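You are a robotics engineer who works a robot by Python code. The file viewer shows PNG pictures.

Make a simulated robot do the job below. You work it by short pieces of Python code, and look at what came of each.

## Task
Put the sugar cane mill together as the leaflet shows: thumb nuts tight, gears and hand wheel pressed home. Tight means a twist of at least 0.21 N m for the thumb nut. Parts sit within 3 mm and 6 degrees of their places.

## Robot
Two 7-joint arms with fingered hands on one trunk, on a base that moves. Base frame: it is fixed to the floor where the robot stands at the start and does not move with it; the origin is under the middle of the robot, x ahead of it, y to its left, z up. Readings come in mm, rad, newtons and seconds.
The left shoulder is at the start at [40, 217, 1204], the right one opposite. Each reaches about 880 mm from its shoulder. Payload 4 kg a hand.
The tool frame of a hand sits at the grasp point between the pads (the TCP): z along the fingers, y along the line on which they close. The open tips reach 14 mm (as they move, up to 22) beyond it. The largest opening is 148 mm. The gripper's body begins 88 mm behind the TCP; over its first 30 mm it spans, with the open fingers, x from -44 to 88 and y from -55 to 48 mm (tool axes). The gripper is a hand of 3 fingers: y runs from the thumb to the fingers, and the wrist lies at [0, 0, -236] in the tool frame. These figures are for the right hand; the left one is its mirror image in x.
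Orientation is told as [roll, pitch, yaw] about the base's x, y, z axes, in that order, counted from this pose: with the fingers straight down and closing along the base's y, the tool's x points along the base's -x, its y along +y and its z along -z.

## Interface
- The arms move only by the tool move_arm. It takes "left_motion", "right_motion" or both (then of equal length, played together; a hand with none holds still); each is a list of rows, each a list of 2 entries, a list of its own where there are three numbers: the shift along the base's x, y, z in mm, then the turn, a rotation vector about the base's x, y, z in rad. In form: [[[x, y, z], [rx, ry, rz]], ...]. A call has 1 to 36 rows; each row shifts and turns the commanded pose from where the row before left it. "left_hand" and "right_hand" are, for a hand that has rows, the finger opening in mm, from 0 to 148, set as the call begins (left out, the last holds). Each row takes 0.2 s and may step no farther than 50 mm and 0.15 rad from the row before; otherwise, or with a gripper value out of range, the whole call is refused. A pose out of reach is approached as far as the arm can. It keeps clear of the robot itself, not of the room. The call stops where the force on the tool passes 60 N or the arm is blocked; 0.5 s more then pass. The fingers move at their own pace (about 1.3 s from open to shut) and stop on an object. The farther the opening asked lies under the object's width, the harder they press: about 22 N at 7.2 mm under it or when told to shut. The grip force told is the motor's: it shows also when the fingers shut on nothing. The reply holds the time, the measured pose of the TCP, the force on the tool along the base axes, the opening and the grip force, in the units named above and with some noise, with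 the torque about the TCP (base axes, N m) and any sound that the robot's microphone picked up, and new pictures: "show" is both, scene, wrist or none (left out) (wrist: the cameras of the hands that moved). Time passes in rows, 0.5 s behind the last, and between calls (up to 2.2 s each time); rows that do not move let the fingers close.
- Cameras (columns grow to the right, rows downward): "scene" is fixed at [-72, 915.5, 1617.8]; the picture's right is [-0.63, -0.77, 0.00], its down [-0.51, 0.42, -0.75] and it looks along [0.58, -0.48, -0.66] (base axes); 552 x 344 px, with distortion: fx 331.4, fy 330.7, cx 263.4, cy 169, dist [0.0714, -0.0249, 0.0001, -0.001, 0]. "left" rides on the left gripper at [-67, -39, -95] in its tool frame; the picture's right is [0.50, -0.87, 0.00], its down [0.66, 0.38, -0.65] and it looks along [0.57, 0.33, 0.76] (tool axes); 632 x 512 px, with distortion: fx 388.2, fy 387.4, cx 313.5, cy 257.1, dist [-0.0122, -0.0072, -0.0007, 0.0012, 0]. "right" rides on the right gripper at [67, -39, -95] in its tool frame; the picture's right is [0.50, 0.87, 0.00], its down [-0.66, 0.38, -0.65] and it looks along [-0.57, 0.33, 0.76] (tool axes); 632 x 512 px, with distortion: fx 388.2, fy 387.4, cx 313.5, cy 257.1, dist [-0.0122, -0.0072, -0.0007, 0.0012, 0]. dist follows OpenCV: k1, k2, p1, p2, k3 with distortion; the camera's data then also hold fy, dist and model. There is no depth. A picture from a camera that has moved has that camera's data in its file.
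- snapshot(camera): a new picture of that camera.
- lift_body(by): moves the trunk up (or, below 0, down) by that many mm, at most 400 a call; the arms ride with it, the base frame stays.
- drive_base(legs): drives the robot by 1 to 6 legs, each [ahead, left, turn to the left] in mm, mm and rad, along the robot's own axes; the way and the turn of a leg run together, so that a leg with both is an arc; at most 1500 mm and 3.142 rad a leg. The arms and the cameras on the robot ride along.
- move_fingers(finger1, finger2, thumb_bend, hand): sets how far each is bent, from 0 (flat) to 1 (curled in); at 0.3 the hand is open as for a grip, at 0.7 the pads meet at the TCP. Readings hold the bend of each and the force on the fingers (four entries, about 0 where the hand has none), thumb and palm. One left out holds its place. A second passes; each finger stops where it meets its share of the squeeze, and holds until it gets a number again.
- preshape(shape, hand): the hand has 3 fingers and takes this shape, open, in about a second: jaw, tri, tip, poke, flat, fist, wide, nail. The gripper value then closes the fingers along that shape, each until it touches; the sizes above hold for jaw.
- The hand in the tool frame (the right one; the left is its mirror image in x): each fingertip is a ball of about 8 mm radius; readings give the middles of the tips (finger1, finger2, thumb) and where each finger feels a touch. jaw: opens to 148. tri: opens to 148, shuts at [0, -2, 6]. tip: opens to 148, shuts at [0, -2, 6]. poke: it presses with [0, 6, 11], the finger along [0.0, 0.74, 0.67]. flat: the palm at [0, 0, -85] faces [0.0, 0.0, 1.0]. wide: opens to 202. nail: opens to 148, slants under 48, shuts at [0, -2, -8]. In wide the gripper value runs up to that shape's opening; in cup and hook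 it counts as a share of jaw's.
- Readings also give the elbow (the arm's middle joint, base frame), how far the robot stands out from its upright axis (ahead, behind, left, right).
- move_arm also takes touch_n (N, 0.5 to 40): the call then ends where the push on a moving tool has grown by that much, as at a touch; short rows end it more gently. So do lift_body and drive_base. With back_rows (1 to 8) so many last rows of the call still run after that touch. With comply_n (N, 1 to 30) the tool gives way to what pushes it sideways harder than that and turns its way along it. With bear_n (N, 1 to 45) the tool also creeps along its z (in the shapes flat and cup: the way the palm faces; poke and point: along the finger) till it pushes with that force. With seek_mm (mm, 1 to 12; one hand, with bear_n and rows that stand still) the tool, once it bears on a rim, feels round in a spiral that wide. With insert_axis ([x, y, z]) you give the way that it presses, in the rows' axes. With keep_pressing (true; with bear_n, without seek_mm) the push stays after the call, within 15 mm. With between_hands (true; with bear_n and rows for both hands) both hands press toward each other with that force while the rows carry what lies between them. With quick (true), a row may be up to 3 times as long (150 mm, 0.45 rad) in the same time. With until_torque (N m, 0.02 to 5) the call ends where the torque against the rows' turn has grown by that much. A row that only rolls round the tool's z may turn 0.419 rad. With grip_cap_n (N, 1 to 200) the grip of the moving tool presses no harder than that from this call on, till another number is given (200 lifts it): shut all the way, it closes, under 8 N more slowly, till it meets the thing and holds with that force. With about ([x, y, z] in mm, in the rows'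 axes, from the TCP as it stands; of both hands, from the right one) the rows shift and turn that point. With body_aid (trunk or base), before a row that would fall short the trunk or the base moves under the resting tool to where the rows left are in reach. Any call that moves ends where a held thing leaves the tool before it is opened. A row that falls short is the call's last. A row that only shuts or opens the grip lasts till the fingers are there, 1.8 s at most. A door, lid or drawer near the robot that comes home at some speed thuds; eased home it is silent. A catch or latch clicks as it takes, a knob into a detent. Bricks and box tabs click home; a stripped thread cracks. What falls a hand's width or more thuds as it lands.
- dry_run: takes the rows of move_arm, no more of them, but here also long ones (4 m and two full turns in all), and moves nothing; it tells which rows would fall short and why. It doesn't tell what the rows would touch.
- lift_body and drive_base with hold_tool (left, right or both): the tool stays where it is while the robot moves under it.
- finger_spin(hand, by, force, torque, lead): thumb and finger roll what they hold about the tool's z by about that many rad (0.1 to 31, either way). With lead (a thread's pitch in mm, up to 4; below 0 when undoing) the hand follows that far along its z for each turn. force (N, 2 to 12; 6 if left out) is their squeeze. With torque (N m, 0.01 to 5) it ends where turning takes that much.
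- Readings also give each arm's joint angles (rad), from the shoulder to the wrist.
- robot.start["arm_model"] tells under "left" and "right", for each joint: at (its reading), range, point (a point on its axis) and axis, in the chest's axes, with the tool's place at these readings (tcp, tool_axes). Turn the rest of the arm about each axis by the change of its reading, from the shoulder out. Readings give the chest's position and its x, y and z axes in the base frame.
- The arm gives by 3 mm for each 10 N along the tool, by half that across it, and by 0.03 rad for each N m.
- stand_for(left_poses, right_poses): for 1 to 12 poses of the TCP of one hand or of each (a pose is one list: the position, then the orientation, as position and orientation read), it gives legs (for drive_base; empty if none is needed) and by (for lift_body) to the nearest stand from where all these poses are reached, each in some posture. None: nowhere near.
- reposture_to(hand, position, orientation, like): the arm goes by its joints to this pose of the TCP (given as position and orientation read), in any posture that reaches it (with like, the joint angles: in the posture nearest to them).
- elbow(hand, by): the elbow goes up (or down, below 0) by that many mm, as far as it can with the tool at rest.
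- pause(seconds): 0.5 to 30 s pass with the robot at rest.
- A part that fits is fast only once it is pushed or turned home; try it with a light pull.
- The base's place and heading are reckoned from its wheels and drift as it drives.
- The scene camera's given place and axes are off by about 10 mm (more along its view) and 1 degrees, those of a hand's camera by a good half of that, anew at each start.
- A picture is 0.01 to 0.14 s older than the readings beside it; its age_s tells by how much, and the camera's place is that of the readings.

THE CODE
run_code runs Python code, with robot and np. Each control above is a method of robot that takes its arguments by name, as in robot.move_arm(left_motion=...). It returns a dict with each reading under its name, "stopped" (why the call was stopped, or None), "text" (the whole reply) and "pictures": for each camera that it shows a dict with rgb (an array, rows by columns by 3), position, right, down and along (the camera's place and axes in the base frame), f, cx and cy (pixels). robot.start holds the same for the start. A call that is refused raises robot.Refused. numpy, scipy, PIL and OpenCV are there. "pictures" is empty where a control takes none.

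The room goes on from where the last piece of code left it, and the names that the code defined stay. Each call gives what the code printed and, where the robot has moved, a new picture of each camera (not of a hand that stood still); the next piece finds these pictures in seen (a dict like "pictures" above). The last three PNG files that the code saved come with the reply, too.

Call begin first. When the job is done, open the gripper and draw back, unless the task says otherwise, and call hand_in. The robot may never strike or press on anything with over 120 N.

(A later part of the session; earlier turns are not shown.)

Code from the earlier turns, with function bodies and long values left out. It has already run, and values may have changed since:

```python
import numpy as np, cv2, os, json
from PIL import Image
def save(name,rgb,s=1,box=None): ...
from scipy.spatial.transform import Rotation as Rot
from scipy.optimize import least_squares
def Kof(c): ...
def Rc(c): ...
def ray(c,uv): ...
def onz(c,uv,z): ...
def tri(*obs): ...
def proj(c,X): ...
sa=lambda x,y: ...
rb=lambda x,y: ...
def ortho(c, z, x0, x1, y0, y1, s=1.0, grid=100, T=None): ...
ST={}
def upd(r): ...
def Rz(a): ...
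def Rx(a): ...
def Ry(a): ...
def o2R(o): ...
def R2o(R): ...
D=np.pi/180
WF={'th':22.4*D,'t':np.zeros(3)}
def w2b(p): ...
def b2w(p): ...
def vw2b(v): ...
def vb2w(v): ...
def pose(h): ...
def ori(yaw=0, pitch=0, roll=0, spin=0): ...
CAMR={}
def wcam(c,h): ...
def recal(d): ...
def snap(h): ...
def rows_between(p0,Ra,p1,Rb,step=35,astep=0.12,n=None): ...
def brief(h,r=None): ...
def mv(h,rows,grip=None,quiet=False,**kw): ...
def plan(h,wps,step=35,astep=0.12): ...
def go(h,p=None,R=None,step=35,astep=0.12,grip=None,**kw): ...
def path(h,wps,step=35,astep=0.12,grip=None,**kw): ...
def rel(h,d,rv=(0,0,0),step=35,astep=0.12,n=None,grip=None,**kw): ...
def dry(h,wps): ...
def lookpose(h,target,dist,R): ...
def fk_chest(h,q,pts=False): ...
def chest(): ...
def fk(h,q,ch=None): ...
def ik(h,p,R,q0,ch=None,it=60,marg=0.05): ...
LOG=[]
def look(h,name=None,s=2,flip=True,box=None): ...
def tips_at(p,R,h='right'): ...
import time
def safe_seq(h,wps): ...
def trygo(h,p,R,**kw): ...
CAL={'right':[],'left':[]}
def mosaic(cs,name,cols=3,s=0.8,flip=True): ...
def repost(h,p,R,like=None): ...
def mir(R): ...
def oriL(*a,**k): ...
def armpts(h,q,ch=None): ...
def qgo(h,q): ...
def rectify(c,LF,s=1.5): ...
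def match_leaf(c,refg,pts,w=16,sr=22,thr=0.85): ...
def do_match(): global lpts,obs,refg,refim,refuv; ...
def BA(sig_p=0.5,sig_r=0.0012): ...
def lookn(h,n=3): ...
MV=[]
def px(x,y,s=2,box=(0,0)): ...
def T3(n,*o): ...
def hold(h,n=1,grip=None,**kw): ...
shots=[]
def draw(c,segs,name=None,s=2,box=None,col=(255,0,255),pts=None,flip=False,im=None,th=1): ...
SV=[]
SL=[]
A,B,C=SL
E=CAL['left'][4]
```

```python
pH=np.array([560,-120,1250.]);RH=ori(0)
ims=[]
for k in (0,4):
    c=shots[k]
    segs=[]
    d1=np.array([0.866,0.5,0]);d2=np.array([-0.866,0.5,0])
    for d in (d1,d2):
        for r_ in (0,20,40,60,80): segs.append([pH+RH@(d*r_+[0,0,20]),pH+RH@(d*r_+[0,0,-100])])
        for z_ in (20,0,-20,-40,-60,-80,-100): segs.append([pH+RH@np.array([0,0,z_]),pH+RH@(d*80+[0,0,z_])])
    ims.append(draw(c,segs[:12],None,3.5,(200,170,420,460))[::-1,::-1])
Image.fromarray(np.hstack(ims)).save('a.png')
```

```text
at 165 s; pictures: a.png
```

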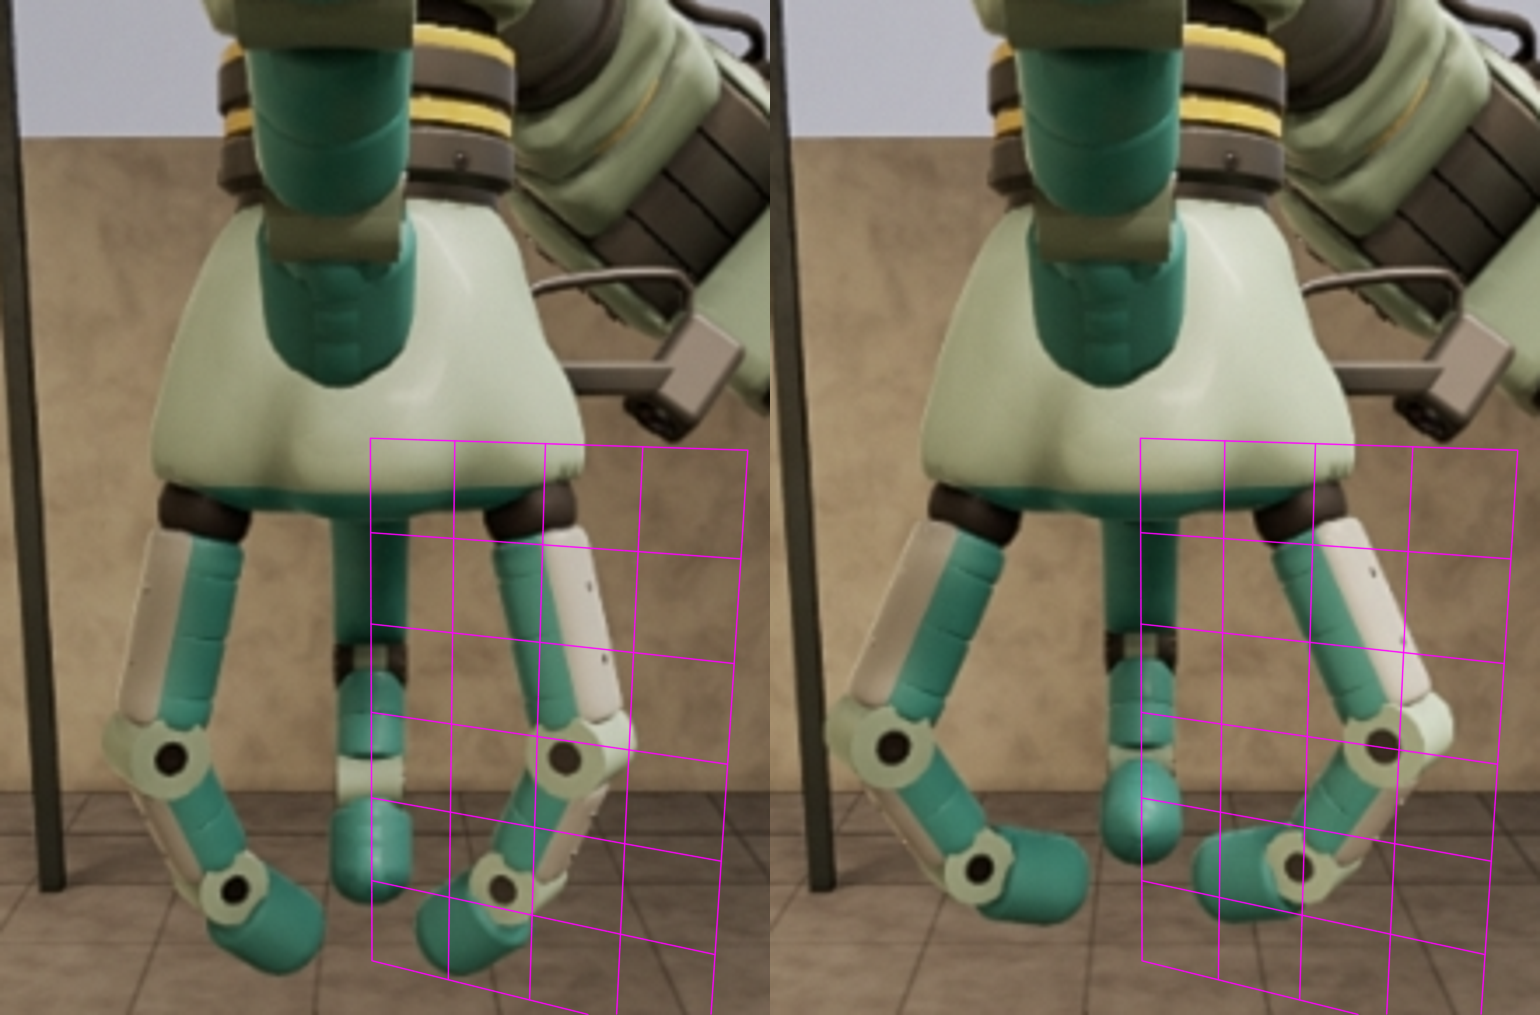

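```python
from scipy.ndimage import map_coordinates, gaussian_filter
from scipy.optimize import fsolve
def finger_pts(tip):
    tip=np.array(tip,float);r=np.hypot(tip[0],tip[1]);return r,tip[2]
_fc={}
def finger_chain(r,z):
    key=(round(r),round(z))
    if key not in _fc:
        def ch(a):
            an=np.array([a[0],a[0]-a[1],a[0]-1.73*a[1]]);L=np.array([50,35,20.])
            return np.array([36,-88.])+np.vstack([[0,0],np.cumsum(np.c_[L*np.sin(an),L*np.cos(an)],0)])
        s=least_squares(lambda a:ch(a)[-1]-key,[0.3,0.6],bounds=([-1,0],[2,2]));_fc[key]=ch(s.x)
    return _fc[key]
def hand_spheres(h,rs=(82,82,82),zt=6,body=True):
    sg=1 if h=='right' else -1;out=[]
    for k,(d,r) in enumerate(zip([(0.866*sg,0.5),(-0.866*sg,0.5),(0,-1)],rs)):
        c=finger_chain(r,zt)
        for i in range(3):
            for t in np.linspace(0,1,6):
                q=c[i]+(c[i+1]-c[i])*t;out.append([d[0]*q[0],d[1]*q[0],q[1],8.5 if (i==2 and t>.5) else 10,k])
    if body:
        for z,rr in [(-96,38),(-115,38),(-135,30),(-160,28),(-185,32),(-210,36)]:
            for a in np.arange(0,360,20)*D: out.append([rr*np.cos(a),rr*np.sin(a),z,10,3])
        for rr in(0,14,26):
            for a in np.arange(0,360,45)*D: out.append([rr*np.cos(a),rr*np.sin(a),-96,10,3])
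        out+= [[70*sg,-40,-102,14,4],[76*sg,-44,-112,14,4],[55*sg,-32,-112,8,4],[0,0,-236,55,5]]
    return np.array(out)
def cur_spheres(h,body=True):
    t=np.array(ST[h+'_fingertips']);return hand_spheres(h,np.hypot(t[:,0],t[:,1]),t[:,2].mean(),body)
def box(c,hs,R=None): return (np.array(c,float),np.array(hs,float),np.eye(3) if R is None else R)
def box_sdf(b,P_):
    q=np.abs((P_-b[0])@b[2])-b[1];return np.linalg.norm(np.maximum(q,0),axis=1)+np.minimum(q.max(1),0)
def box_hit(b,o,P_,eps=0.7):
    # True where the segment from P_ to o passes through the (shrunk) box
    p=(P_-b[0])@b[2];d=(o-b[0])@b[2]-p;hs=np.maximum(b[1]-eps,0.01)
    with np.errstate(divide='ignore',invalid='ignore'):
        t1=(-hs-p)/d;t2=(hs-p)/d
    tn=np.nanmax(np.minimum(t1,t2),1);tf=np.nanmin(np.maximum(t1,t2),1)
    return (tf>np.maximum(tn,0))&(tn<1)
def box_edges(b,which='tvb'):
    c,hs,R=b;e=[]
    f=lambda x,y,z:c+R@(hs*[x,y,z])
    q=[(-1,-1),(1,-1),(1,1),(-1,1)]
    for i in range(4):
        a,bb=q[i],q[(i+1)%4]
        if 't' in which: e.append([f(*a,1),f(*bb,1)])
        if 'b' in which: e.append([f(*a,-1),f(*bb,-1)])
        if 'v' in which: e.append([f(*a,-1),f(*a,1)])
    return e
def circle(c,r,ax=(0,0,1),n=24):
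    ax=np.array(ax,float);ax/=np.linalg.norm(ax);a=np.cross(ax,[1,0,0] if abs(ax[0])<.8 else [0,1,0]);a/=np.linalg.norm(a);b=np.cross(ax,a)
    t=np.linspace(0,2*np.pi,n+1);P_=np.array(c)+r*(np.outer(np.cos(t),a)+np.outer(np.sin(t),b))
    return [[P_[i],P_[i+1]] for i in range(n)]
def cyl_sil(a,b,r,o):
    a=np.array(a,float);b=np.array(b,float);ax=(b-a)/np.linalg.norm(b-a);w=o-a;w=w-ax*(w@ax);L=np.linalg.norm(w);w/=L;n=np.cross(ax,w)
    cs=r/L;sn=np.sqrt(max(1-cs*cs,0));return [[a+r*(w*cs+s*n*sn),b+r*(w*cs+s*n*sn)] for s in(1,-1)]
def finger_mask(c,Pw):
    if c.get('sph') is None: return np.zeros(len(Pw),bool)
    p,R=c['tcp'];C_=c['sph'][:,:3]@R.T+p;rad=c['sph'][:,3]+2.0;o=c['position']
    d=Pw-o;L=np.linalg.norm(d,axis=1);d=d/L[:,None];t=d@(C_-o).T
    d2=((C_-o)**2).sum(1)[None]-t*t
    return ((d2<rad**2)&(t<L[:,None]+3)).any(1)
def gradimg(c):
    if 'G' not in c: c['G']=gaussian_filter(np.sqrt(c['rgb'].astype(np.float32)*255),(0.6,0.6,0))
    return c['G']
def edgefit(model,x0,cams,ws=(6,3,2,1.5),sig=None,spacing=3.0,thr=3.0,verbose=True,camfree=0,occ=()):
    # model(x,cam)->(segments,occluder boxes); camfree: sigma (mm) of a per-view camera shift
    x=np.array(x0,float);x00=x.copy();nx=len(x);dv=np.zeros((len(cams),3))
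    sig=np.full(nx,100.) if sig is None else np.array(sig,float)
    def cc(i,dv): d=dict(cams[i]);d['position']=cams[i]['position']+dv[i]*camfree;return d
    for w in ws:
        data=[]
        for i in range(len(cams)):
            c=cc(i,dv);gradimg(cams[i]);c['G']=cams[i]['G'];sg,oc=model(x,c);sg=np.array(sg)
            L=np.linalg.norm(sg[:,1]-sg[:,0],axis=1);I=[];T=[]
            for k,l in enumerate(L):
                n=max(1,min(25,int(l/spacing)));I+=[k]*n;T+=list((np.arange(n)+.5)/n*(0.9 if n>1 else 1)+(0.05 if n>1 else 0))
            I=np.array(I);T=np.array(T)[:,None];Pw=sg[I,0]*(1-T)+sg[I,1]*T;dirs=(sg[I,1]-sg[I,0])/(L[I,None]+1e-9)
            uv=proj(c,Pw);tg=proj(c,Pw+dirs*.5)-uv;tl=np.linalg.norm(tg,axis=1);nr=np.c_[-tg[:,1],tg[:,0]]/(tl[:,None]+1e-9)
            ok=(uv[:,0]>8)&(uv[:,0]<c['rgb'].shape[1]-8)&(uv[:,1]>8)&(uv[:,1]<c['rgb'].shape[0]-8)&(tl>0.08)
            for b in list(oc)+list(occ): ok&=~box_hit(b,c['position'],Pw)
            ok&=~finger_mask(cams[i],Pw)
            I,T,uv,nr=I[ok],T[ok],uv[ok],nr[ok]
            if len(I)==0: data.append(None);continue
            s=np.arange(-w-1,w+1.01,0.25);prof=0
            for off in(-1,0,1):
                q=uv[:,None,:]+s[None,:,None]*nr[:,None,:]+off*np.c_[nr[:,1],-nr[:,0]][:,None,:]
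                prof=prof+np.stack([map_coordinates(c['G'][...,ch],[q[...,1],q[...,0]],order=1) for ch in range(3)],-1)/3
            g=np.linalg.norm(prof[:,4:]-prof[:,:-4],axis=2);ss=s[2:-2]
            pk=np.zeros_like(g,bool);pk[:,1:-1]=(g[:,1:-1]>=g[:,:-2])&(g[:,1:-1]>=g[:,2:])&(g[:,1:-1]>thr)
            sc=np.where(pk,np.sqrt(g)*np.exp(-.5*(ss/(w*.7))**2),0);j=sc.argmax(1);ar=np.arange(len(j));good=sc[ar,j]>0;j=np.clip(j,1,g.shape[1]-2)
            a,b_,d_=g[ar,j-1],g[ar,j],g[ar,j+1];off=ss[j]+.25*np.clip(.5*(a-d_)/(a-2*b_+d_-1e-9),-1,1)
            data.append((I[good],T[good],(uv+off[:,None]*nr)[good],nr[good],np.minimum(1,b_[good]/12)**.5))
        def res(z,split=False):
            r=[];d_v=z[nx:].reshape(-1,3) if camfree else dv
            for i,dt in enumerate(data):
                if dt is None or len(dt[0])==0: continue
                c=cc(i,d_v);sg=np.array(model(z[:nx],c)[0]);I,T,uv,nr,wt=dt
                r.append(((proj(c,sg[I,0]*(1-T)+sg[I,1]*T)-uv)*nr).sum(1)*wt/0.5)
            if split: return r
            return np.concatenate(r+[(z[:nx]-x00)/sig*3]+([z[nx:]*3] if camfree else []))
        s_=least_squares(res,np.r_[x,dv.ravel()] if camfree else x,loss='cauchy',f_scale=max(1,w/2),max_nfev=12,x_scale='jac',diff_step=None)
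        x=s_.x[:nx]
        if camfree: dv=s_.x[nx:].reshape(-1,3)
    if verbose:
        print('fit',x.round(2),'n/med px',[(len(r),round(float(np.median(np.abs(r)))*.5,2)) for r in res(s_.x,True)])
        if camfree: print('cam shifts',(dv*camfree).round(1).tolist())
    edgefit.dv=dv*camfree
    return x
def show(model,x,c,name=None,s=3,margin=25,col=(255,0,255),occ=(),maxw=900):
    sg,oc=model(x,c);out=[]
    for a,b in sg:
        n=max(2,int(np.linalg.norm(np.array(a)-b)/2));Pw=np.linspace(a,b,n);ok=np.ones(n,bool)
        for bx in list(oc)+list(occ): ok&=~box_hit(bx,c['position'],Pw)
        ok&=~finger_mask(c,Pw);out+=[[Pw[i],(Pw[i]+Pw[i+1])/2,Pw[i+1]] for i in range(n-1) if ok[i] and ok[i+1]]
    uv=proj(c,np.array(sg).reshape(-1,3));uv=uv[(np.abs(uv)<3000).all(1)];H,W=c['rgb'].shape[:2]
    bx=(max(0,uv[:,0].min()-margin),max(0,uv[:,1].min()-margin),min(W,uv[:,0].max()+margin),min(H,uv[:,1].max()+margin))
    s=min(s,maxw/max(bx[2]-bx[0],bx[3]-bx[1]))
    a=draw(c,[],None,s,bx);b=draw(c,out,None,s,bx,col);im=cv2.addWeighted(a,.4,b,.6,0)
    if name: Image.fromarray(im).save(name)
    return im
def side(ims,name):
    H=max(i.shape[0] for i in ims);Image.fromarray(np.hstack([np.pad(i,((0,H-i.shape[0]),(0,4),(0,0))) for i in ims])).save(name)
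for c in LOG: c['sph']=hand_spheres(c['h'],body=False)
def mill_full(x,c):
    u,v,yaw,ztop,du,dv_,hu,hv,zslot,zplate,zstud,ru,zr=x;R=Rz(yaw*D);o=np.array([u,v,0]);sg=[];oc=[]
    for a in(-1,1):
        for b in(-1,1):
            bx=box(o+R@[a*du,b*dv_,(ztop+zslot)/2],[hu,hv,(ztop-zslot)/2],R);oc.append(bx);sg+=box_edges(bx,'tv')
            p=o+R@[a*du,b*dv_,0];sg+=cyl_sil(p+[0,0,ztop+3],p+[0,0,zstud-2],4,c['position']);oc.append(box(p+[0,0,ztop+11],[3,3,12]))
        bx=box(o+R@[0,a*dv_,(zslot+zplate)/2],[du+hu,hv,(zslot-zplate)/2],R);oc.append(bx)
        for b in(-1,1): sg.append([o+R@[-du+hu,a*dv_+b*hv,zslot],o+R@[du-hu,a*dv_+b*hv,zslot]])
    sg+=box_edges(box(o+[0,0,zplate-5],[90,120,5],R),'t')
    return sg,oc
mv_all=MV+[CAL['right'][9],CAL['left'][4],CAL['left'][2]]
t0=time.time()
xm=edgefit(mill_full,[616.5,-39.7,0,1034,33,85,12,9,900,830,1057.5,80,840],mv_all,camfree=0.8,sig=[9]*10+[.01,.01,.01]);print(time.time()-t0)
side([show(mill_full,xm,c,maxw=600) for c in MV],'a.png')
```

```text
fit [ 617.72  -40.06    0.04 1032.1    32.71   85.     12.09    9.8   898.53  831.31 1057.5    80.    840.  ] n/med px [(447, 0.31), (521, 0.26), (548, 0.24), (527, 0.23), (499, 0.24), (100, 0.31)]
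cam shifts [[0.5, -1.0, -1.3], [2.0, 0.1, -0.6], [0.5, -0.0, 1.8], [-0.4, 0.5, 1.7], [-0.1, -0.1, 0.0], [-0.0, 3.4, 0.0]]
14.451661586761475
at 165 s; pictures: a.png
```

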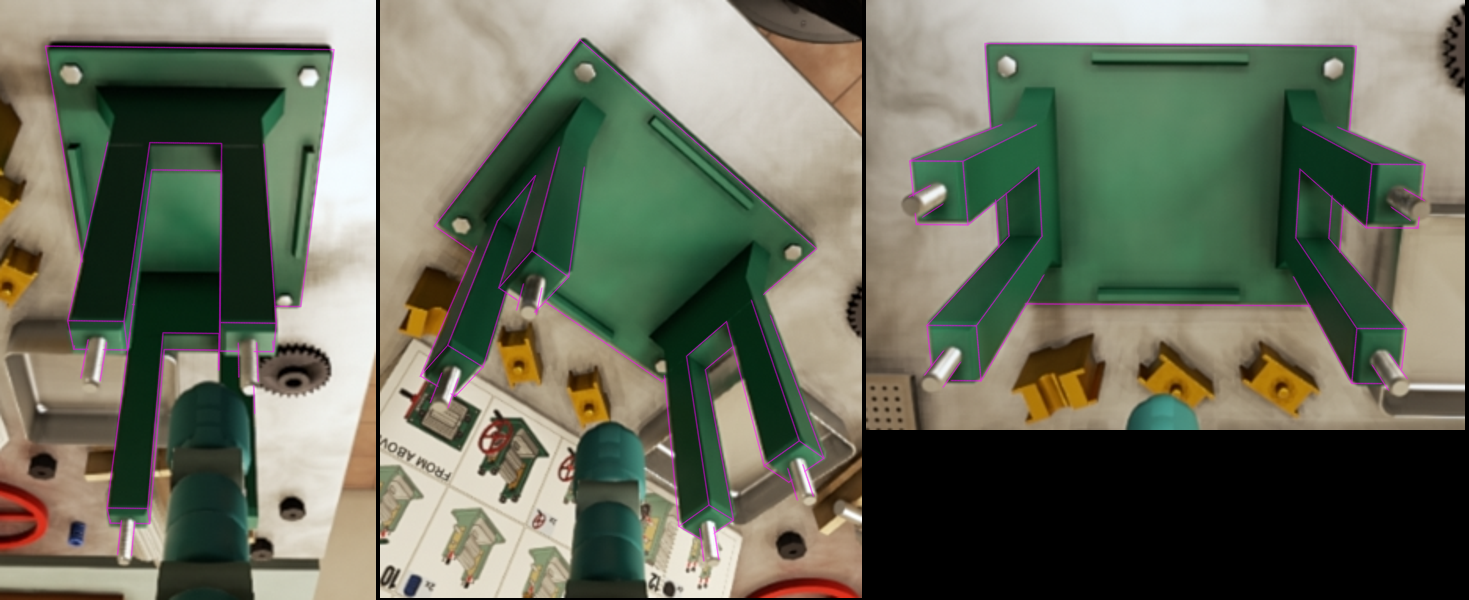

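```python
for r_ in (8,22,40,60,70,82,100): print(r_,finger_chain(r_,6).round().tolist())
def rrect(o,hu,hv,rc,R,n=4):
    pts=[]
    for k,(a,b) in enumerate([(1,1),(-1,1),(-1,-1),(1,-1)]):
        for t in np.linspace(0,90,n+1)*D+k*np.pi/2: pts.append(o+R@[a*(hu-rc)+rc*np.cos(t),b*(hv-rc)+rc*np.sin(t),0])
    return [[pts[i],pts[(i+1)%len(pts)]] for i in range(len(pts))]
def tray_m(x,c):
    return rrect(np.array([x[0],x[1],x[2]]),x[4],x[5],12,Rz(x[3]*D)),[]
tv=[CAL['left'][6],CAL['left'][5],CAL['left'][9],CAL['left'][8],CAL['right'][3],CAL['left'][4]]
xt=edgefit(tray_m,[711,184,855,-1,75,73],tv,ws=(4,2,1.5),camfree=0.5)
side([show(tray_m,xt,c,maxw=500) for c in tv[:3]],'a.png')
save('b.png',ortho(MV[2],837,510,720,-170,90,4,20))
```

```text
8 [[36.0, -88.0], [39.0, -38.0], [23.0, -7.0], [8.0, 6.0]]
22 [[36.0, -88.0], [50.0, -40.0], [37.0, -7.0], [22.0, 6.0]]
40 [[36.0, -88.0], [59.0, -44.0], [53.0, -9.0], [40.0, 6.0]]
60 [[36.0, -88.0], [65.0, -48.0], [67.0, -13.0], [60.0, 6.0]]
70 [[36.0, -88.0], [66.0, -48.0], [73.0, -14.0], [70.0, 6.0]]
82 [[36.0, -88.0], [61.0, -45.0], [76.0, -13.0], [82.0, 6.0]]
100 [[36.0, -88.0], [64.0, -47.0], [84.0, -18.0], [95.0, -1.0]]
fit [709.84 183.77 855.48  -1.06  73.95  72.4 ] n/med px [(116, 0.21), (86, 0.08), (111, 0.35), (107, 0.3), (116, 0.3), (116, 0.19)]
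cam shifts [[-0.9, -0.8, 1.3], [-3.3, -0.0, 2.1], [0.1, 0.2, 0.0], [1.6, 0.9, -2.4], [-0.4, -0.7, 0.0], [1.4, -0.0, -0.1]]
at 165 s; pictures: a.png, b.png
```

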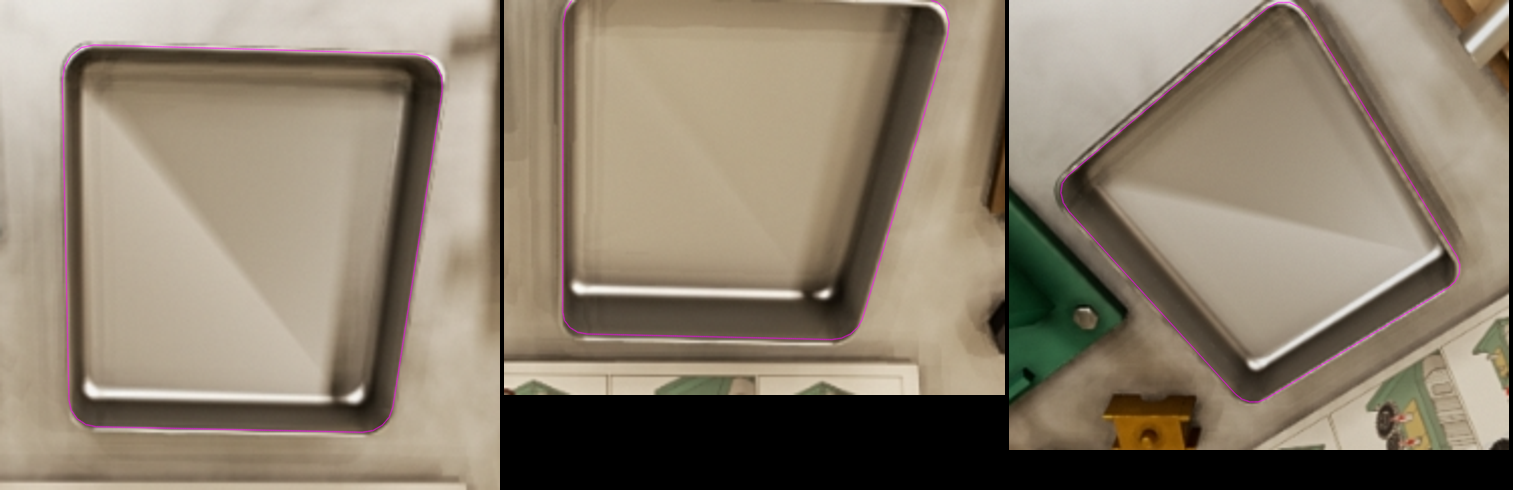

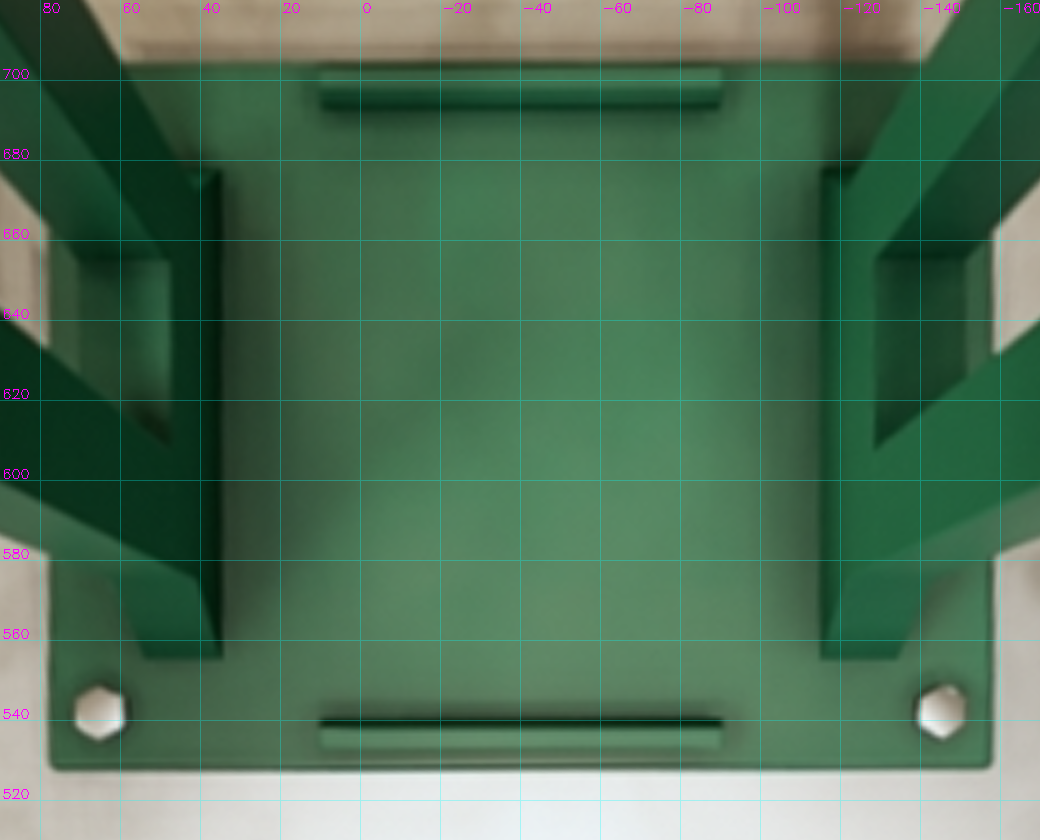

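```python
ZT=821.
MC=np.array([617.4,-40.0,0])
def mill_boxes():
    o=MC;B_={}
    for a in(-1,1):
        for b in(-1,1):
            B_['post%d%d'%(a,b)]=box(o+[a*33,b*85,(1035+831)/2],[12,10,102]);B_['stud%d%d'%(a,b)]=box(o+[a*33,b*85,1046],[4,4,12])
        B_['foot%d'%a]=box(o+[0,a*85,865],[52,10,34])
    B_['plate']=box(o+[0,0,826],[90,120,5]);return B_
ENV=dict(table=box([780,-25,ZT-20],[331,633,20]),wall=box([1210,0,1200],[100,2000,1000]),
  leaf=box([894.5,95,953],[2,211,150],Ry(30*D)),stand=box([915,95,823],[95,210,2]),
  prop=box([935,94,900],[8,128,100],Ry(-30*D)),prop2=box([930,94,850],[50,128,30]),yellow=box([950,-465,836],[65,85,16]),
  house=box([800,1000,1000],[400,310,400]))
ENV.update(mill_boxes())
def clear(h,p,R,rs=(82,82,82),zt=6,skip=(),extra={},n=4,pr=True):
    S_=hand_spheres(h,rs,zt);Pw=S_[:,:3]@R.T+p;out=[]
    for k,b in {**ENV,**extra}.items():
        if any(k.startswith(s) for s in skip): continue
        d=box_sdf(b,Pw)-S_[:,3];i=d.argmin();out.append((round(float(d[i]),1),k,['f1','f2','th','palm','cam','wrist'][int(S_[i,4])]))
    out.sort()
    if pr: print(out[:n])
    return out[0][0]
_snap0=snap
def snap(h):
    c=_snap0(h)
    if h!='scene': c['sph']=cur_spheres(h,False)
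    return c
def settle(h,p,R=None,tol=0.4,n=3,**kw):
    for i in range(n):
        p0,Ra=pose(h);Rb=Ra if R is None else R
        if np.linalg.norm(p0-p)<tol and np.linalg.norm(Rot.from_matrix(Rb@Ra.T).as_rotvec())<0.003: break
        r=mv(h,rows_between(p0,Ra,p,Rb)+[[[0,0,0],[0,0,0]]]*2,quiet=True,**kw)
        if r['stopped']: break
    brief(h)
Rt=oriL(1.06,0,0,-30);pt=np.array([709.8-8.5,183.8,840])
clear('left',pt,Rt,(58,)*3)
path('left',[([760,380,1100],oriL(10,0,0,-30)),([700,200,1080],Rt)],grip=100,quiet=True)
go('left',pt+[0,0,70],Rt);settle('left',pt+[0,0,25],Rt)
c=lookn('left',1)
xt2=edgefit(tray_m,xt,[c],ws=(6,3,2),sig=[5,5,.01,2,.01,.01]);show(tray_m,xt2,c,'a.png')
```

```text
[(4.5, 'table', 'f1'), (41.8, 'plate', 'f1'), (47.6, 'leaf', 'f2'), (49.3, 'stand', 'f2')]
l t=169.7 p=[702.  180.7 907.8] o=[   0.4    0.2 -150.9] F=[0.8 0.1 0. ] T=[-0.01  0.02  0.  ] gap=99.0 gf=0.1 ff=[0.1 0.1 0.  0. ] q=[ 1.67  0.59 -1.91  1.62 -1.95  1.51  2.65]
   ["left joints allow a turn about the tool's z of: [5.585, -0.349]"]
l t=173.2 p=[702.2 183.4 866.4] o=[   0.    -0.2 -151. ] F=[ 0.  -0.2  0. ] T=[-0.02  0.02  0.01] gap=99.0 gf=0.0 ff=[0.  0.  0.1 0.1] q=[ 1.57  0.57 -1.93  1.57 -1.98  1.44  2.66]
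fit [711.65 182.68 855.48  -0.97  73.95  72.4 ] n/med px [(58, 0.23)]
at 174 s; pictures: scene, left, a.png
```

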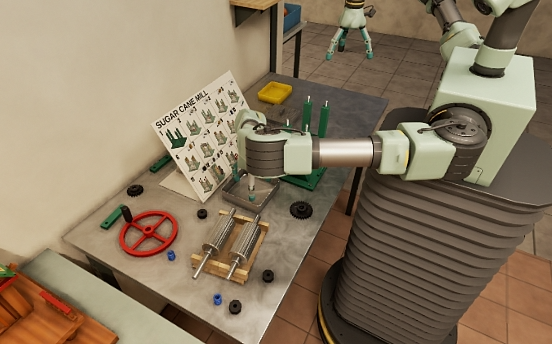

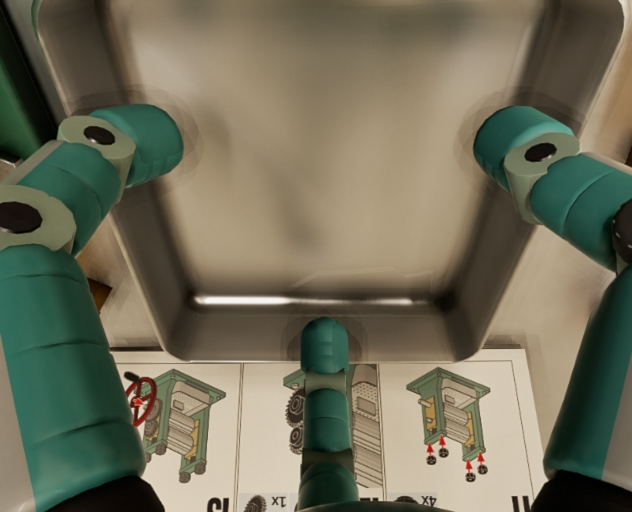

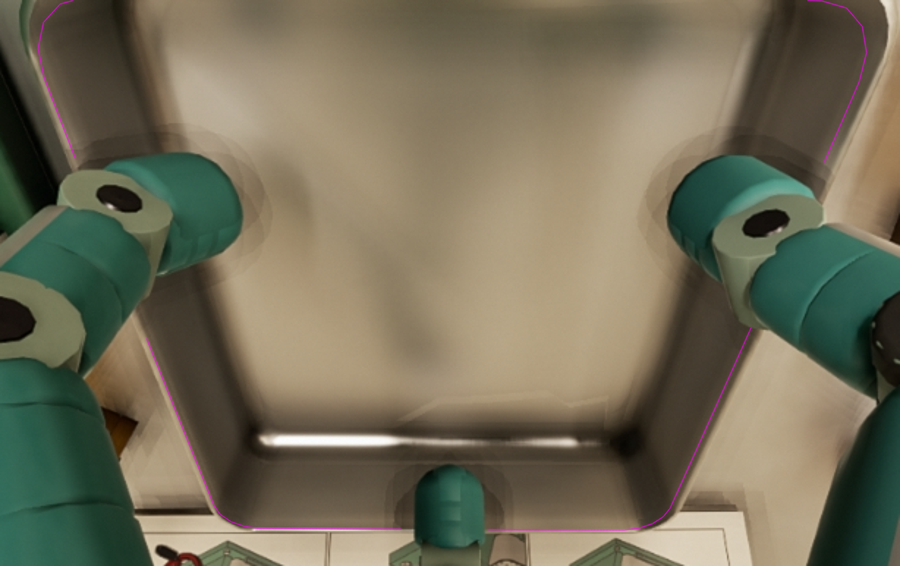

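```python
xt2=edgefit(tray_m,xt+[0,0,3,0,0,0],[c],ws=(8,4,2),sig=[5,5,10,2,.01,.01]);show(tray_m,xt2,c,'a.png')
r=rel('left',[0,0,-22],step=8)
r=rel('left',[0,0,-14],step=2,touch_n=3)
print(ST['left_fingertips'])
```

```text
fit [709.34 183.82 857.09  -1.01  73.95  72.4 ] n/med px [(59, 0.15)]
l t=174.8 p=[701.4 183.6 843.7] o=[   0.    -0.2 -150.9] F=[-0.2 -0.5  0.1] T=[ 0.02 -0.01 -0.02] gap=99.0 gf=0.1 ff=[0.  0.1 0.  0. ] q=[ 1.52  0.56 -1.93  1.54 -2.    1.4   2.67]
   ["left joints allow a turn about the tool's z of: [5.585, -0.349]"]
l t=176.6 p=[703.9 184.9 836.9] o=[   0.2   -0.1 -150.9] F=[0.3 0.4 1.1] T=[-0.02 -0.06 -0.01] gap=99.0 gf=0.0 ff=[0.2 1.2 0.  0. ] q=[ 1.52  0.56 -1.93  1.54 -2.01  1.39  2.68]
  STOPPED: stopped in row 6 (left hand): the force on the tool changed by as much as was asked; the commanded pose now lies on the row's line, as far along as the tool got
   ["left joints allow a turn about the tool's z of: [5.76, -0.349]", "stopped in row 6 (left hand): the force on the tool changed by as much as was asked; the commanded pose now lies on the row's line, as far along as the tool got"]
[[-50.7, 29.2, 6.3], [50.3, 28.1, 6.1], [0.3, -57.4, 5.9]]
at 177 s; pictures: scene, left, a.png
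```

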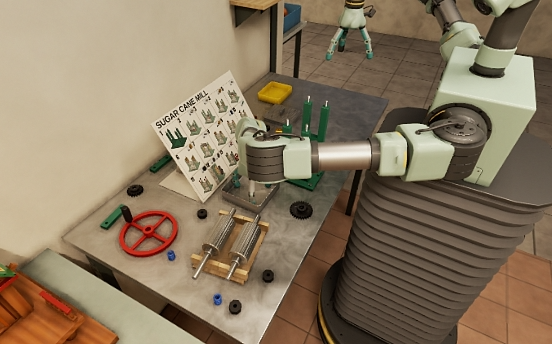

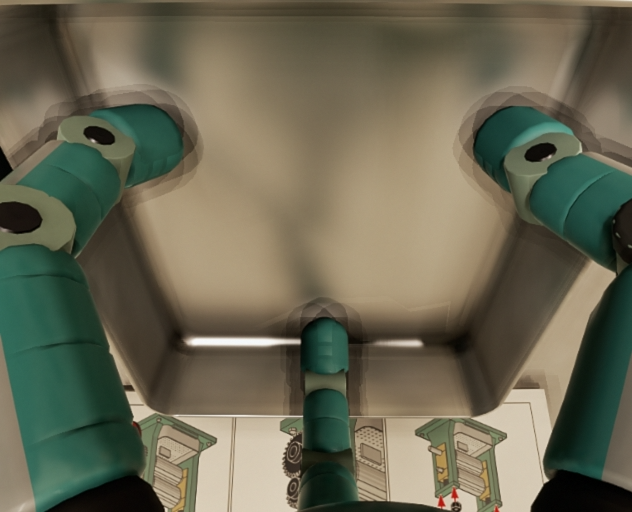

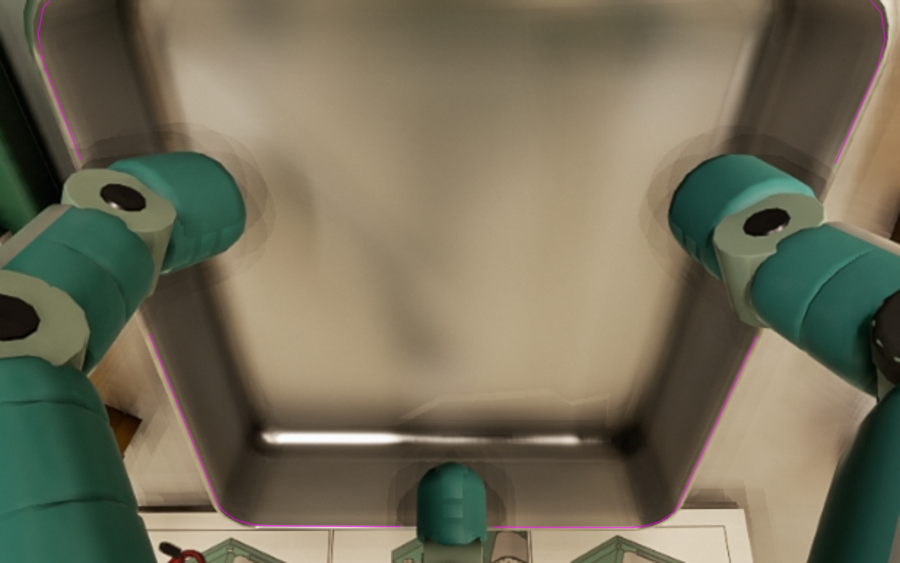

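```python
for i in range(3):
    upd(robot.pause(seconds=0.5));print(pose('left')[0].round(2),chest()[0].round(1),fk('left',ST['left_joint angles'])[0].round(1))
c=look('left');edgefit(tray_m,xt2,[c],ws=(6,3,2),sig=[5,5,10,2,.01,.01])
rel('left',[0,0,3])
for i in range(3):
    upd(robot.pause(seconds=0.5));print(pose('left')[0].round(2),chest()[0].round(1),fk('left',ST['left_joint angles'])[0].round(1))
c=look('left');edgefit(tray_m,xt2,[c],ws=(6,3,2),sig=[5,5,10,2,.01,.01])
```

```text
[702.17 186.28 838.1 ] [ 172.9   -1.4 1211.9] [698.8 183.5 842.5]
[702.34 186.43 838.4 ] [ 172.9   -1.4 1211.9] [699.2 184.3 842.5]
[702.21 186.37 838.3 ] [ 172.9   -1.4 1211.9] [699.2 184.3 842.6]
fit [712.38 183.69 857.1   -1.04  73.95  72.4 ] n/med px [(60, 0.18)]
l t=178.8 p=[702.7 184.7 840.8] o=[   0.1   -0.2 -150.9] F=[-0.1  0.5  0. ] T=[ 0.    0.   -0.02] gap=99.8 gf=0.0 ff=[0.1 0.  0.  0. ] q=[ 1.52  0.57 -1.93  1.54 -2.    1.4   2.68]
   ["left joints allow a turn about the tool's z of: [5.76, -0.349]"]
[702.91 184.68 841.1 ] [ 173.    -1.3 1211.9] [698.8 184.3 844.9]
[702.91 184.68 841.1 ] [ 173.    -1.3 1211.9] [698.8 184.3 844.9]
[702.87 184.58 841.1 ] [ 173.    -1.3 1211.9] [698.8 184.3 844.9]
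fit [710.69 183.54 857.43  -0.95  73.95  72.4 ] n/med px [(40, 0.14)]
at 180 s; pictures: scene, left
```

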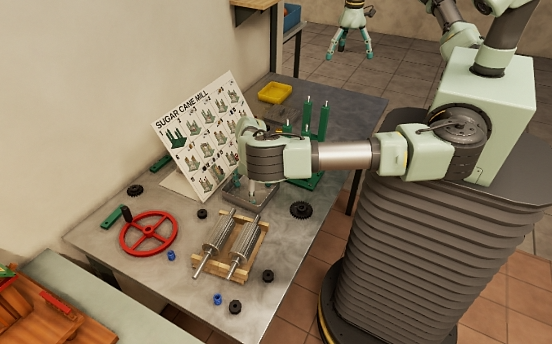

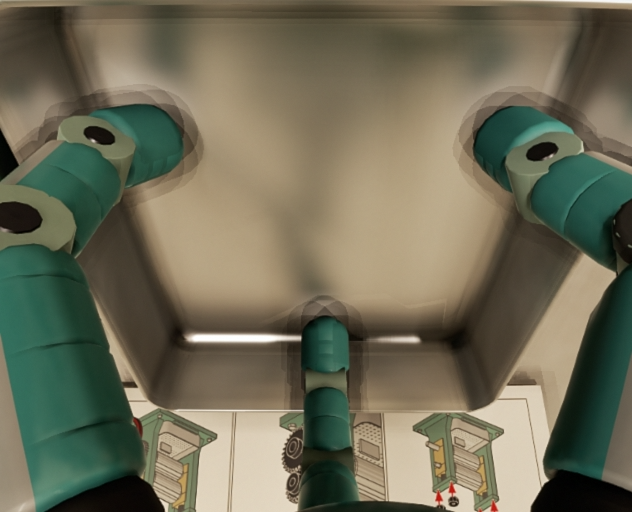

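```python
CAMR['right']=np.array([[0.5,0.866,0],[-0.6545,0.3779,-0.6549],[-0.5671,0.3274,0.7558]]).T
print(CAMR['right'].T)
acc={'left':[],'right':[]}
for c in LOG:
    if c['h']!='scene': 
        p,R=c['tcp'];acc[c['h']].append(np.r_[R.T@(c['p_raw']-p),Rot.from_matrix(R.T@c['R_raw']).as_rotvec()])
for h in acc:
    a=np.array(acc[h]);print(h,len(a),a.mean(0),a.std(0)[:3],a.std(0)[3:]*1000)
    CAMR[h]=Rot.from_rotvec(a[:,3:]).mean().as_matrix();print(CAMR[h].T)
c0=look('left');base=edgefit(tray_m,xt2,[c0],ws=(4,2),sig=[5,5,10,2,.01,.01],verbose=False)
cum=np.zeros(3)
for d in [[.5,0,0],[.5,0,0],[0,1,0],[-2,0,0],[0,-.5,0],[0,0,2],[1,-.5,0],[0,0,-2]]:
    rel('left',d,quiet=True);cum+=d;c=snap('left');rd=c['position']-c0['position']
    for k in('position','right','down','along'): c[k]=c0[k]
    c['tcp']=c0['tcp']
    x=edgefit(tray_m,base-np.r_[cum,0,0,0],[c],ws=(4,2),sig=[5,5,10,2,.01,.01],verbose=False)
    print(cum,'seen',(base-x)[:4].round(2),'cam reading',rd.round(1),'fk',fk_chest('left',ST['left_joint angles'])[0].round(1),chest()[0].round(1))
```

```text
[[ 0.5    0.866  0.   ]
 [-0.654  0.378 -0.655]
 [-0.567  0.327  0.756]]
left 22 [-67.517 -39.19  -94.914  -0.645   0.373  -1.   ] [0.892 0.868 0.654] [1.561 1.119 1.471]
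[[ 0.501 -0.866 -0.001]
 [ 0.655  0.379 -0.654]
 [ 0.566  0.327  0.757]]
right 17 [ 67.128 -39.018 -94.868  -0.645  -0.372   1.001] [0.639 1.039 0.852] [1.427 1.384 1.137]
[[ 0.5    0.866  0.   ]
 [-0.655  0.378 -0.654]
 [-0.566  0.327  0.757]]
[0.5 0.  0. ] seen [ 0.    0.01 -0.01  0.  ] cam reading [0. 0. 0.] fk [ 526.2  188.8 -364.7] [ 173.    -1.3 1211.9]
[1. 0. 0.] seen [ 1.24 -0.31 -0.25 -0.06] cam reading [0.1 0.1 0.9] fk [ 528.2  188.1 -364.1] [ 173.    -1.3 1211.9]
[1. 1. 0.] seen [ 1.73  0.32 -0.42  0.05] cam reading [ 0.7 -0.1 -0.2] fk [ 528.2  188.6 -364.1] [ 173.    -1.3 1211.9]
[-1.  1.  0.] seen [-0.62  0.69 -0.88  0.13] cam reading [-2.5  0.6  0.1] fk [ 524.6  188.9 -365.7] [ 173.    -1.3 1211.9]
[-1.   0.5  0. ] seen [-0.64  0.01 -0.56  0.06] cam reading [-1.  -0.4  0.6] fk [ 525.5  187.5 -364.2] [ 173.    -1.3 1211.9]
[-1.   0.5  2. ] seen [-1.15 -0.73  1.87  0.03] cam reading [-1.5 -0.5  1.8] fk [ 527.   188.  -362.2] [ 173.    -1.3 1211.9]
[0. 0. 2.] seen [2.34 0.36 0.48 0.04] cam reading [-0.1 -1.3  1.9] fk [ 527.3  188.  -363.2] [ 173.    -1.2 1211.9]
[0. 0. 0.] seen [ 2.68 -0.02 -0.79  0.2 ] cam reading [ 0.5 -0.6  1.3] fk [ 526.9  187.7 -364.2] [ 173.    -1.3 1211.9]
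at 185 s; pictures: scene
```

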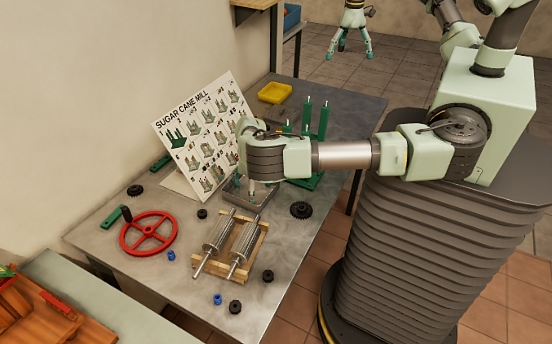

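```python
CAMP={'right':np.array([67.3,-38.9,-95]),'left':np.array([-67.3,-38.9,-95])}
EST={}
def rawpose(h): return b2w(ST[h+'_position']),Rz(-WF['th'])@o2R(ST[h+'_orientation'])
def ereset(h=None):
    for k in([h] if h else['left','right']): EST[k]=dict(p=rawpose(k)[0],v=np.full(3,0.9),last=tuple(ST[k+'_position']),cam=None)
def emeas(h,z):
    e=EST[h];inn=z-e['p'];e['v']=np.where(np.abs(inn)>3.2,e['v']+10,e['v']);K=e['v']/(e['v']+0.75);e['p']=e['p']+K*inn;e['v']=(1-K)*e['v']
def pose(h):
    if np.abs(rawpose(h)[0]-EST[h]['p']).max()>3.5: ereset(h)
    return EST[h]['p'].copy(),rawpose(h)[1]
ereset()
def mv(h,rows,grip=None,quiet=False,**kw):
    for i in range(0,len(rows),36):
        ch=rows[i:i+36];a={h+'_motion':ch}
        if grip is not None and i==0: a[h+'_hand']=float(grip)
        old=rawpose(h)[0]
        r=upd(robot.move_arm(**a,**kw))
        dp=vb2w(np.sum([x[0] for x in ch],0));e=EST[h];L=np.linalg.norm(dp)
        if any(k in kw for k in('bear_n','comply_n','about','back_rows','body_aid')) or 'out of reach' in r['text']: ereset(h)
        else:
            if r['stopped'] and L>0:
                d=dp/L;e['p']=e['p']+d*((rawpose(h)[0]-e['p'])@d);e['v']=e['v']+0.1+10*d*d
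            else: e['p']=e['p']+dp;e['v']=e['v']+min(0.25,0.04+L*0.002)
            if np.linalg.norm(rawpose(h)[0]-old)>0.35: emeas(h,rawpose(h)[0]);e['cam']=None
        if r['stopped']: break
    if not quiet or r['stopped']: brief(h,r)
    return r
def brief(h,r=None):
    p,R=pose(h)
    print('%s t=%.0f p=%s o=%s F=%s T=%s gap=%.1f gf=%.1f ff=%s q=%s'%(h[0],ST['t'],p.round(1),(R2o(R)/D).round(1),vb2w(ST[h+'_force']).round(1),vb2w(ST[h+'_torque']).round(2),ST[h+'_finger_gap'],ST[h+'_grip_force'],np.array(ST[h+'_finger forces'])[[0,1,4,5]],np.round(ST[h+'_joint angles'],2)))
    if r is not None:
        if r.get('stopped'): print('  STOPPED:',r['stopped'][:160])
        ex=[l for l in r['text'].split('\n') if not any(l.startswith(k) for k in('t:','left_','right_','trunk travel','robot x','stands out','chest ','stopped in')) and 'joints allow' not in l]
        if ex: print('  ',ex)
def snap(h):
    r=robot.snapshot(camera=h);upd(r);c=wcam(r['pictures'][h],h)
    if h!='scene':
        c['sph']=cur_spheres(h,False);pose(h);R=rawpose(h)[1]
        R=Rot.from_matrix(np.array([R,c['R_raw']@CAMR[h].T])).mean().as_matrix()
        if EST[h]['cam'] is None: emeas(h,c['p_raw']-R@CAMP[h]);EST[h]['cam']=1
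        p=EST[h]['p'].copy();c['p_raw']=p+R@CAMP[h];c['R_raw']=R@CAMR[h];c['tcp']=(p,R);recal(c)
    return c
def look(h,name=None,s=2,flip=False,box=None,n=2):
    cs=[snap(h) for i in range(n)];c=cs[-1];c['rgb']=np.mean([x['rgb'] for x in cs],0).round().astype(np.uint8)
    c['base']=tuple(ST['robot x, y, heading']);LOG.append(c)
    if name: save(name,c['rgb'][::-1,::-1] if flip else c['rgb'],s,box)
    return c
def tips(h):
    t=np.array(ST[h+'_fingertips']);print('  tips r',np.hypot(t[:,0],t[:,1]).round(1),'z',t[:,2],'bend',ST[h+'_bend'],{k:v for k,v in ST.items() if k.startswith(h) and 'touch' in k})
def upd(r):
    for k in [k for k in ST if 'touch' in k]: del ST[k]
    for k,v in r.items():
        if k not in('pictures','text'): ST[k]=v
    return r
for g in (112,118,124,130):
    r=hold('left',2,g);tips('left')
    if max(ST['left_finger forces'])>5: break
```

```text
l t=186 p=[702.3 184.3 841.3] o=[   0.2   -0.2 -150.9] F=[-0.8 -0.8 -0.4] T=[0.02 0.02 0.03] gap=110.9 gf=0.0 ff=[0.1 0.5 0.  0.1] q=[ 1.52  0.56 -1.92  1.54 -2.    1.4   2.67]
  tips r [64.3 64.7 63.5] z [5.5 5.7 5.4] bend [0.4, 0.39, 0.4] {'left_touch': [None, [70.2, 40.0, -15.9], None]}
l t=187 p=[702.3 184.3 841.3] o=[   0.2   -0.2 -150.9] F=[ 0.8 -0.8  0.8] T=[-0.   -0.01 -0.01] gap=118.2 gf=0.0 ff=[0.5 0.1 0.7 0.1] q=[ 1.52  0.56 -1.92  1.54 -2.    1.4   2.67]
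  tips r [66.6 67.9 65.6] z [5.3 5.7 6.7] bend [0.38, 0.38, 0.38] {'left_touch': [[-66.6, 44.3, -15.0], None, [4.0, -77.7, -17.8]]}
l t=188 p=[702.3 184.3 841.3] o=[   0.2   -0.3 -150.9] F=[0.4 0.  0.1] T=[-0.07 -0.06  0.  ] gap=122.5 gf=0.1 ff=[5.6 2.4 6.6 0. ] q=[ 1.52  0.56 -1.92  1.54 -2.    1.4   2.67]
  tips r [67.4 68.9 66.8] z [7.1 5.9 5.6] bend [0.37, 0.37, 0.37] {'left_touch': [[-67.4, 42.5, -15.4], [70.1, 41.2, -14.9], [3.9, -77.0, -17.3]]}
at 188 s; pictures: scene, left
```

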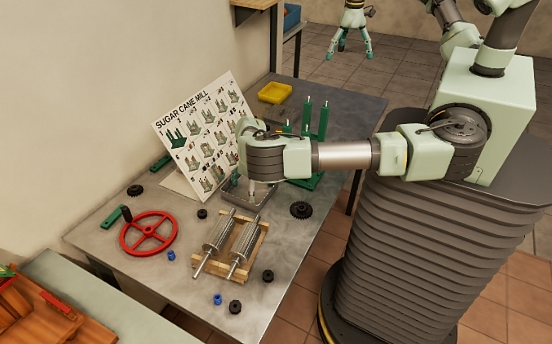

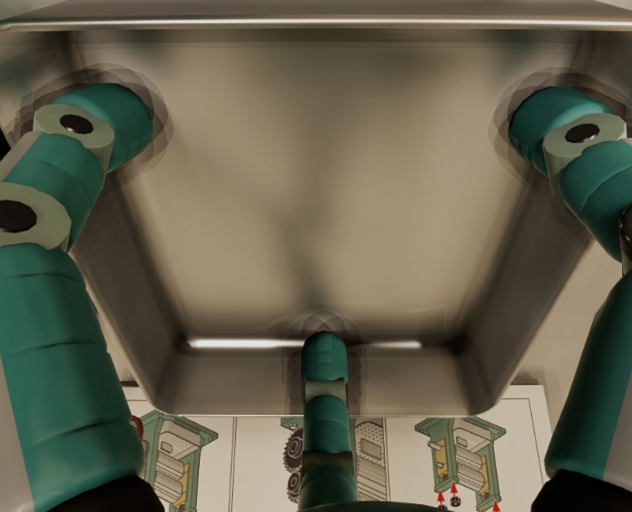

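```python
hold('left',2,128);tips('left')
rel('left',[0,0,20],step=5);hold('left',3);tips('left')
c=look('left')
```

```text
l t=191 p=[702.3 184.3 841.3] o=[   0.1   -0.4 -150.9] F=[-1.   0.1  2.4] T=[-0.06  0.05 -0.03] gap=124.8 gf=0.0 ff=[16.3  9.8 19.1  0. ] q=[ 1.52  0.56 -1.92  1.53 -2.    1.4   2.67]
  tips r [68.2 70.5 69.6] z [7.3 6.9 7.8] bend [0.37, 0.36, 0.37] {'left_touch': [[-67.2, 42.7, -14.7], [71.6, 40.4, -14.9], [4.3, -77.8, -15.2]]}
l t=192 p=[703.  184.5 860.1] o=[   0.    -0.2 -150.9] F=[ 0.3  0.1 -2.1] T=[0.03 0.02 0.  ] gap=124.2 gf=0.0 ff=[20.9 10.4 24.   0. ] q=[ 1.55  0.57 -1.92  1.56 -1.99  1.43  2.66]
l t=193 p=[703.  184.5 860.1] o=[   0.    -0.2 -150.9] F=[ 0.2 -0.3 -2.2] T=[0.02 0.05 0.02] gap=124.9 gf=0.1 ff=[24.6 11.2 26.8  0. ] q=[ 1.55  0.57 -1.92  1.56 -1.99  1.43  2.66]
  tips r [69.8 71.9 68.1] z [6.7 5.3 6.2] bend [0.36, 0.36, 0.37] {'left_touch': [[-67.1, 43.0, -15.2], [71.3, 41.6, -16.0], [3.5, -77.1, -17.0]]}
at 193 s; pictures: scene, left
```

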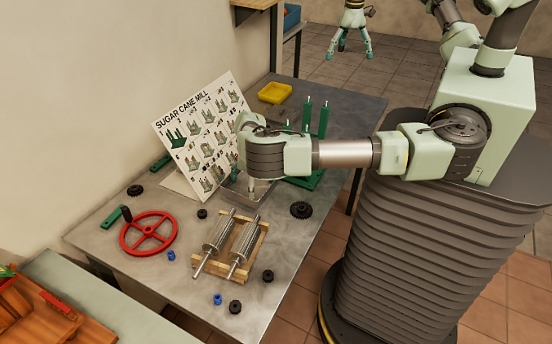

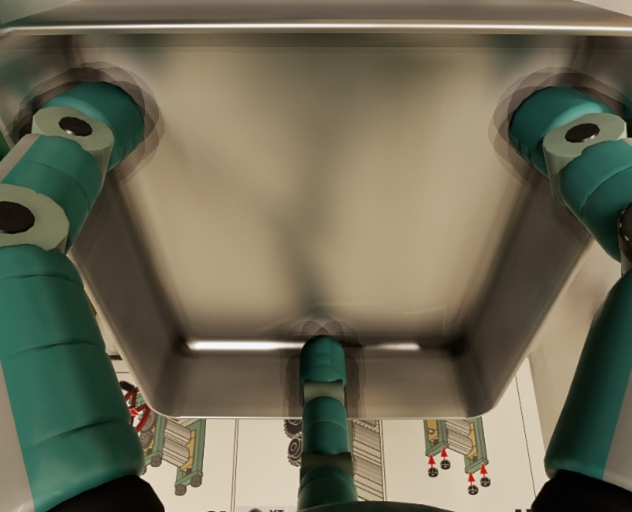

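```python
def rigid(x): return np.array(x[:3],float),Rot.from_euler('xyz',np.array(x[3:6])*D).as_matrix()
def tray2(x,c):
    o,R=rigid(x)
    return rrect(o,x[6],x[7],13,R)+rrect(o,x[6]-x[8],x[7]-x[8],13-x[8],R),[]
p,R=c['tcp']
xh=edgefit(tray2,[p[0]+10,p[1],p[2]+15.5,0,0,-1,75,73,2],[c],ws=(5,2,1.2),sig=[3,3,3,2,2,2,1,1,.5]);print(xh[:3]-p)
im1=show(tray2,xh,c,maxw=700)
def mill_m(x,c):
    o=np.array([x[0],x[1],x[2]]);R=Rz(x[3]*D);sg=[];oc=[]
    for a in(-1,1):
        for b in(-1,1):
            bx=box(o+R@[a*32.8,b*85,965],[12,10,66],R);sg+=box_edges(bx,'v');oc.append(box(o+R@[a*32.8,b*85,933],[12,10,101],R))
            p=o+R@[a*33,b*85,0];sg+=cyl_sil(p+[0,0,1038],p+[0,0,1055],4,c['position']);oc.append(box(p+[0,0,1045],[3,3,12]))
        oc.append(box(o+R@[0,a*85,865],[45,10,34],R))
        for b in(-1,1): sg.append([o+R@[-21,a*85+b*10,899],o+R@[21,a*85+b*10,899]])
    sg+=box_edges(box(o+[0,0,826],[90,120,5],R),'t')
    return sg,oc
Rt=oriL(0,0,0,-30);off=xh[:3]-p
path('left',[([680,184,1115],None),([MC[0]-off[0],MC[1]-off[1],1115],Rz(-xh[5]*D)@R)],step=25);tips('left')
c=look('left');c2=look('right')
side([im1,draw(c,mill_m([*MC,0],c)[0],None,1.1)],'a.png')
```

```text
fit [712.73 183.91 875.48  -0.21  -0.2   -0.91  74.87  73.38   2.66] n/med px [(84, 0.13)]
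[ 9.786 -0.673 15.561]
l t=198 p=[ 607.5  -39.5 1114.9] o=[  -0.2   -0.1 -150.3] F=[-1.  -0.6 -0.6] T=[-0.03  0.02  0.11] gap=128.9 gf=0.1 ff=[0.  0.  1.8 0. ] q=[ 2.    0.14 -1.67  1.62 -1.72  1.84  2.96]
  tips r [72.9 71.9 70.6] z [5.8 5.3 6.1] bend [0.35, 0.36, 0.35] {'left_touch': [None, None, [6.2, -72.3, 7.0]]}
at 199 s; pictures: scene, left, a.png
```

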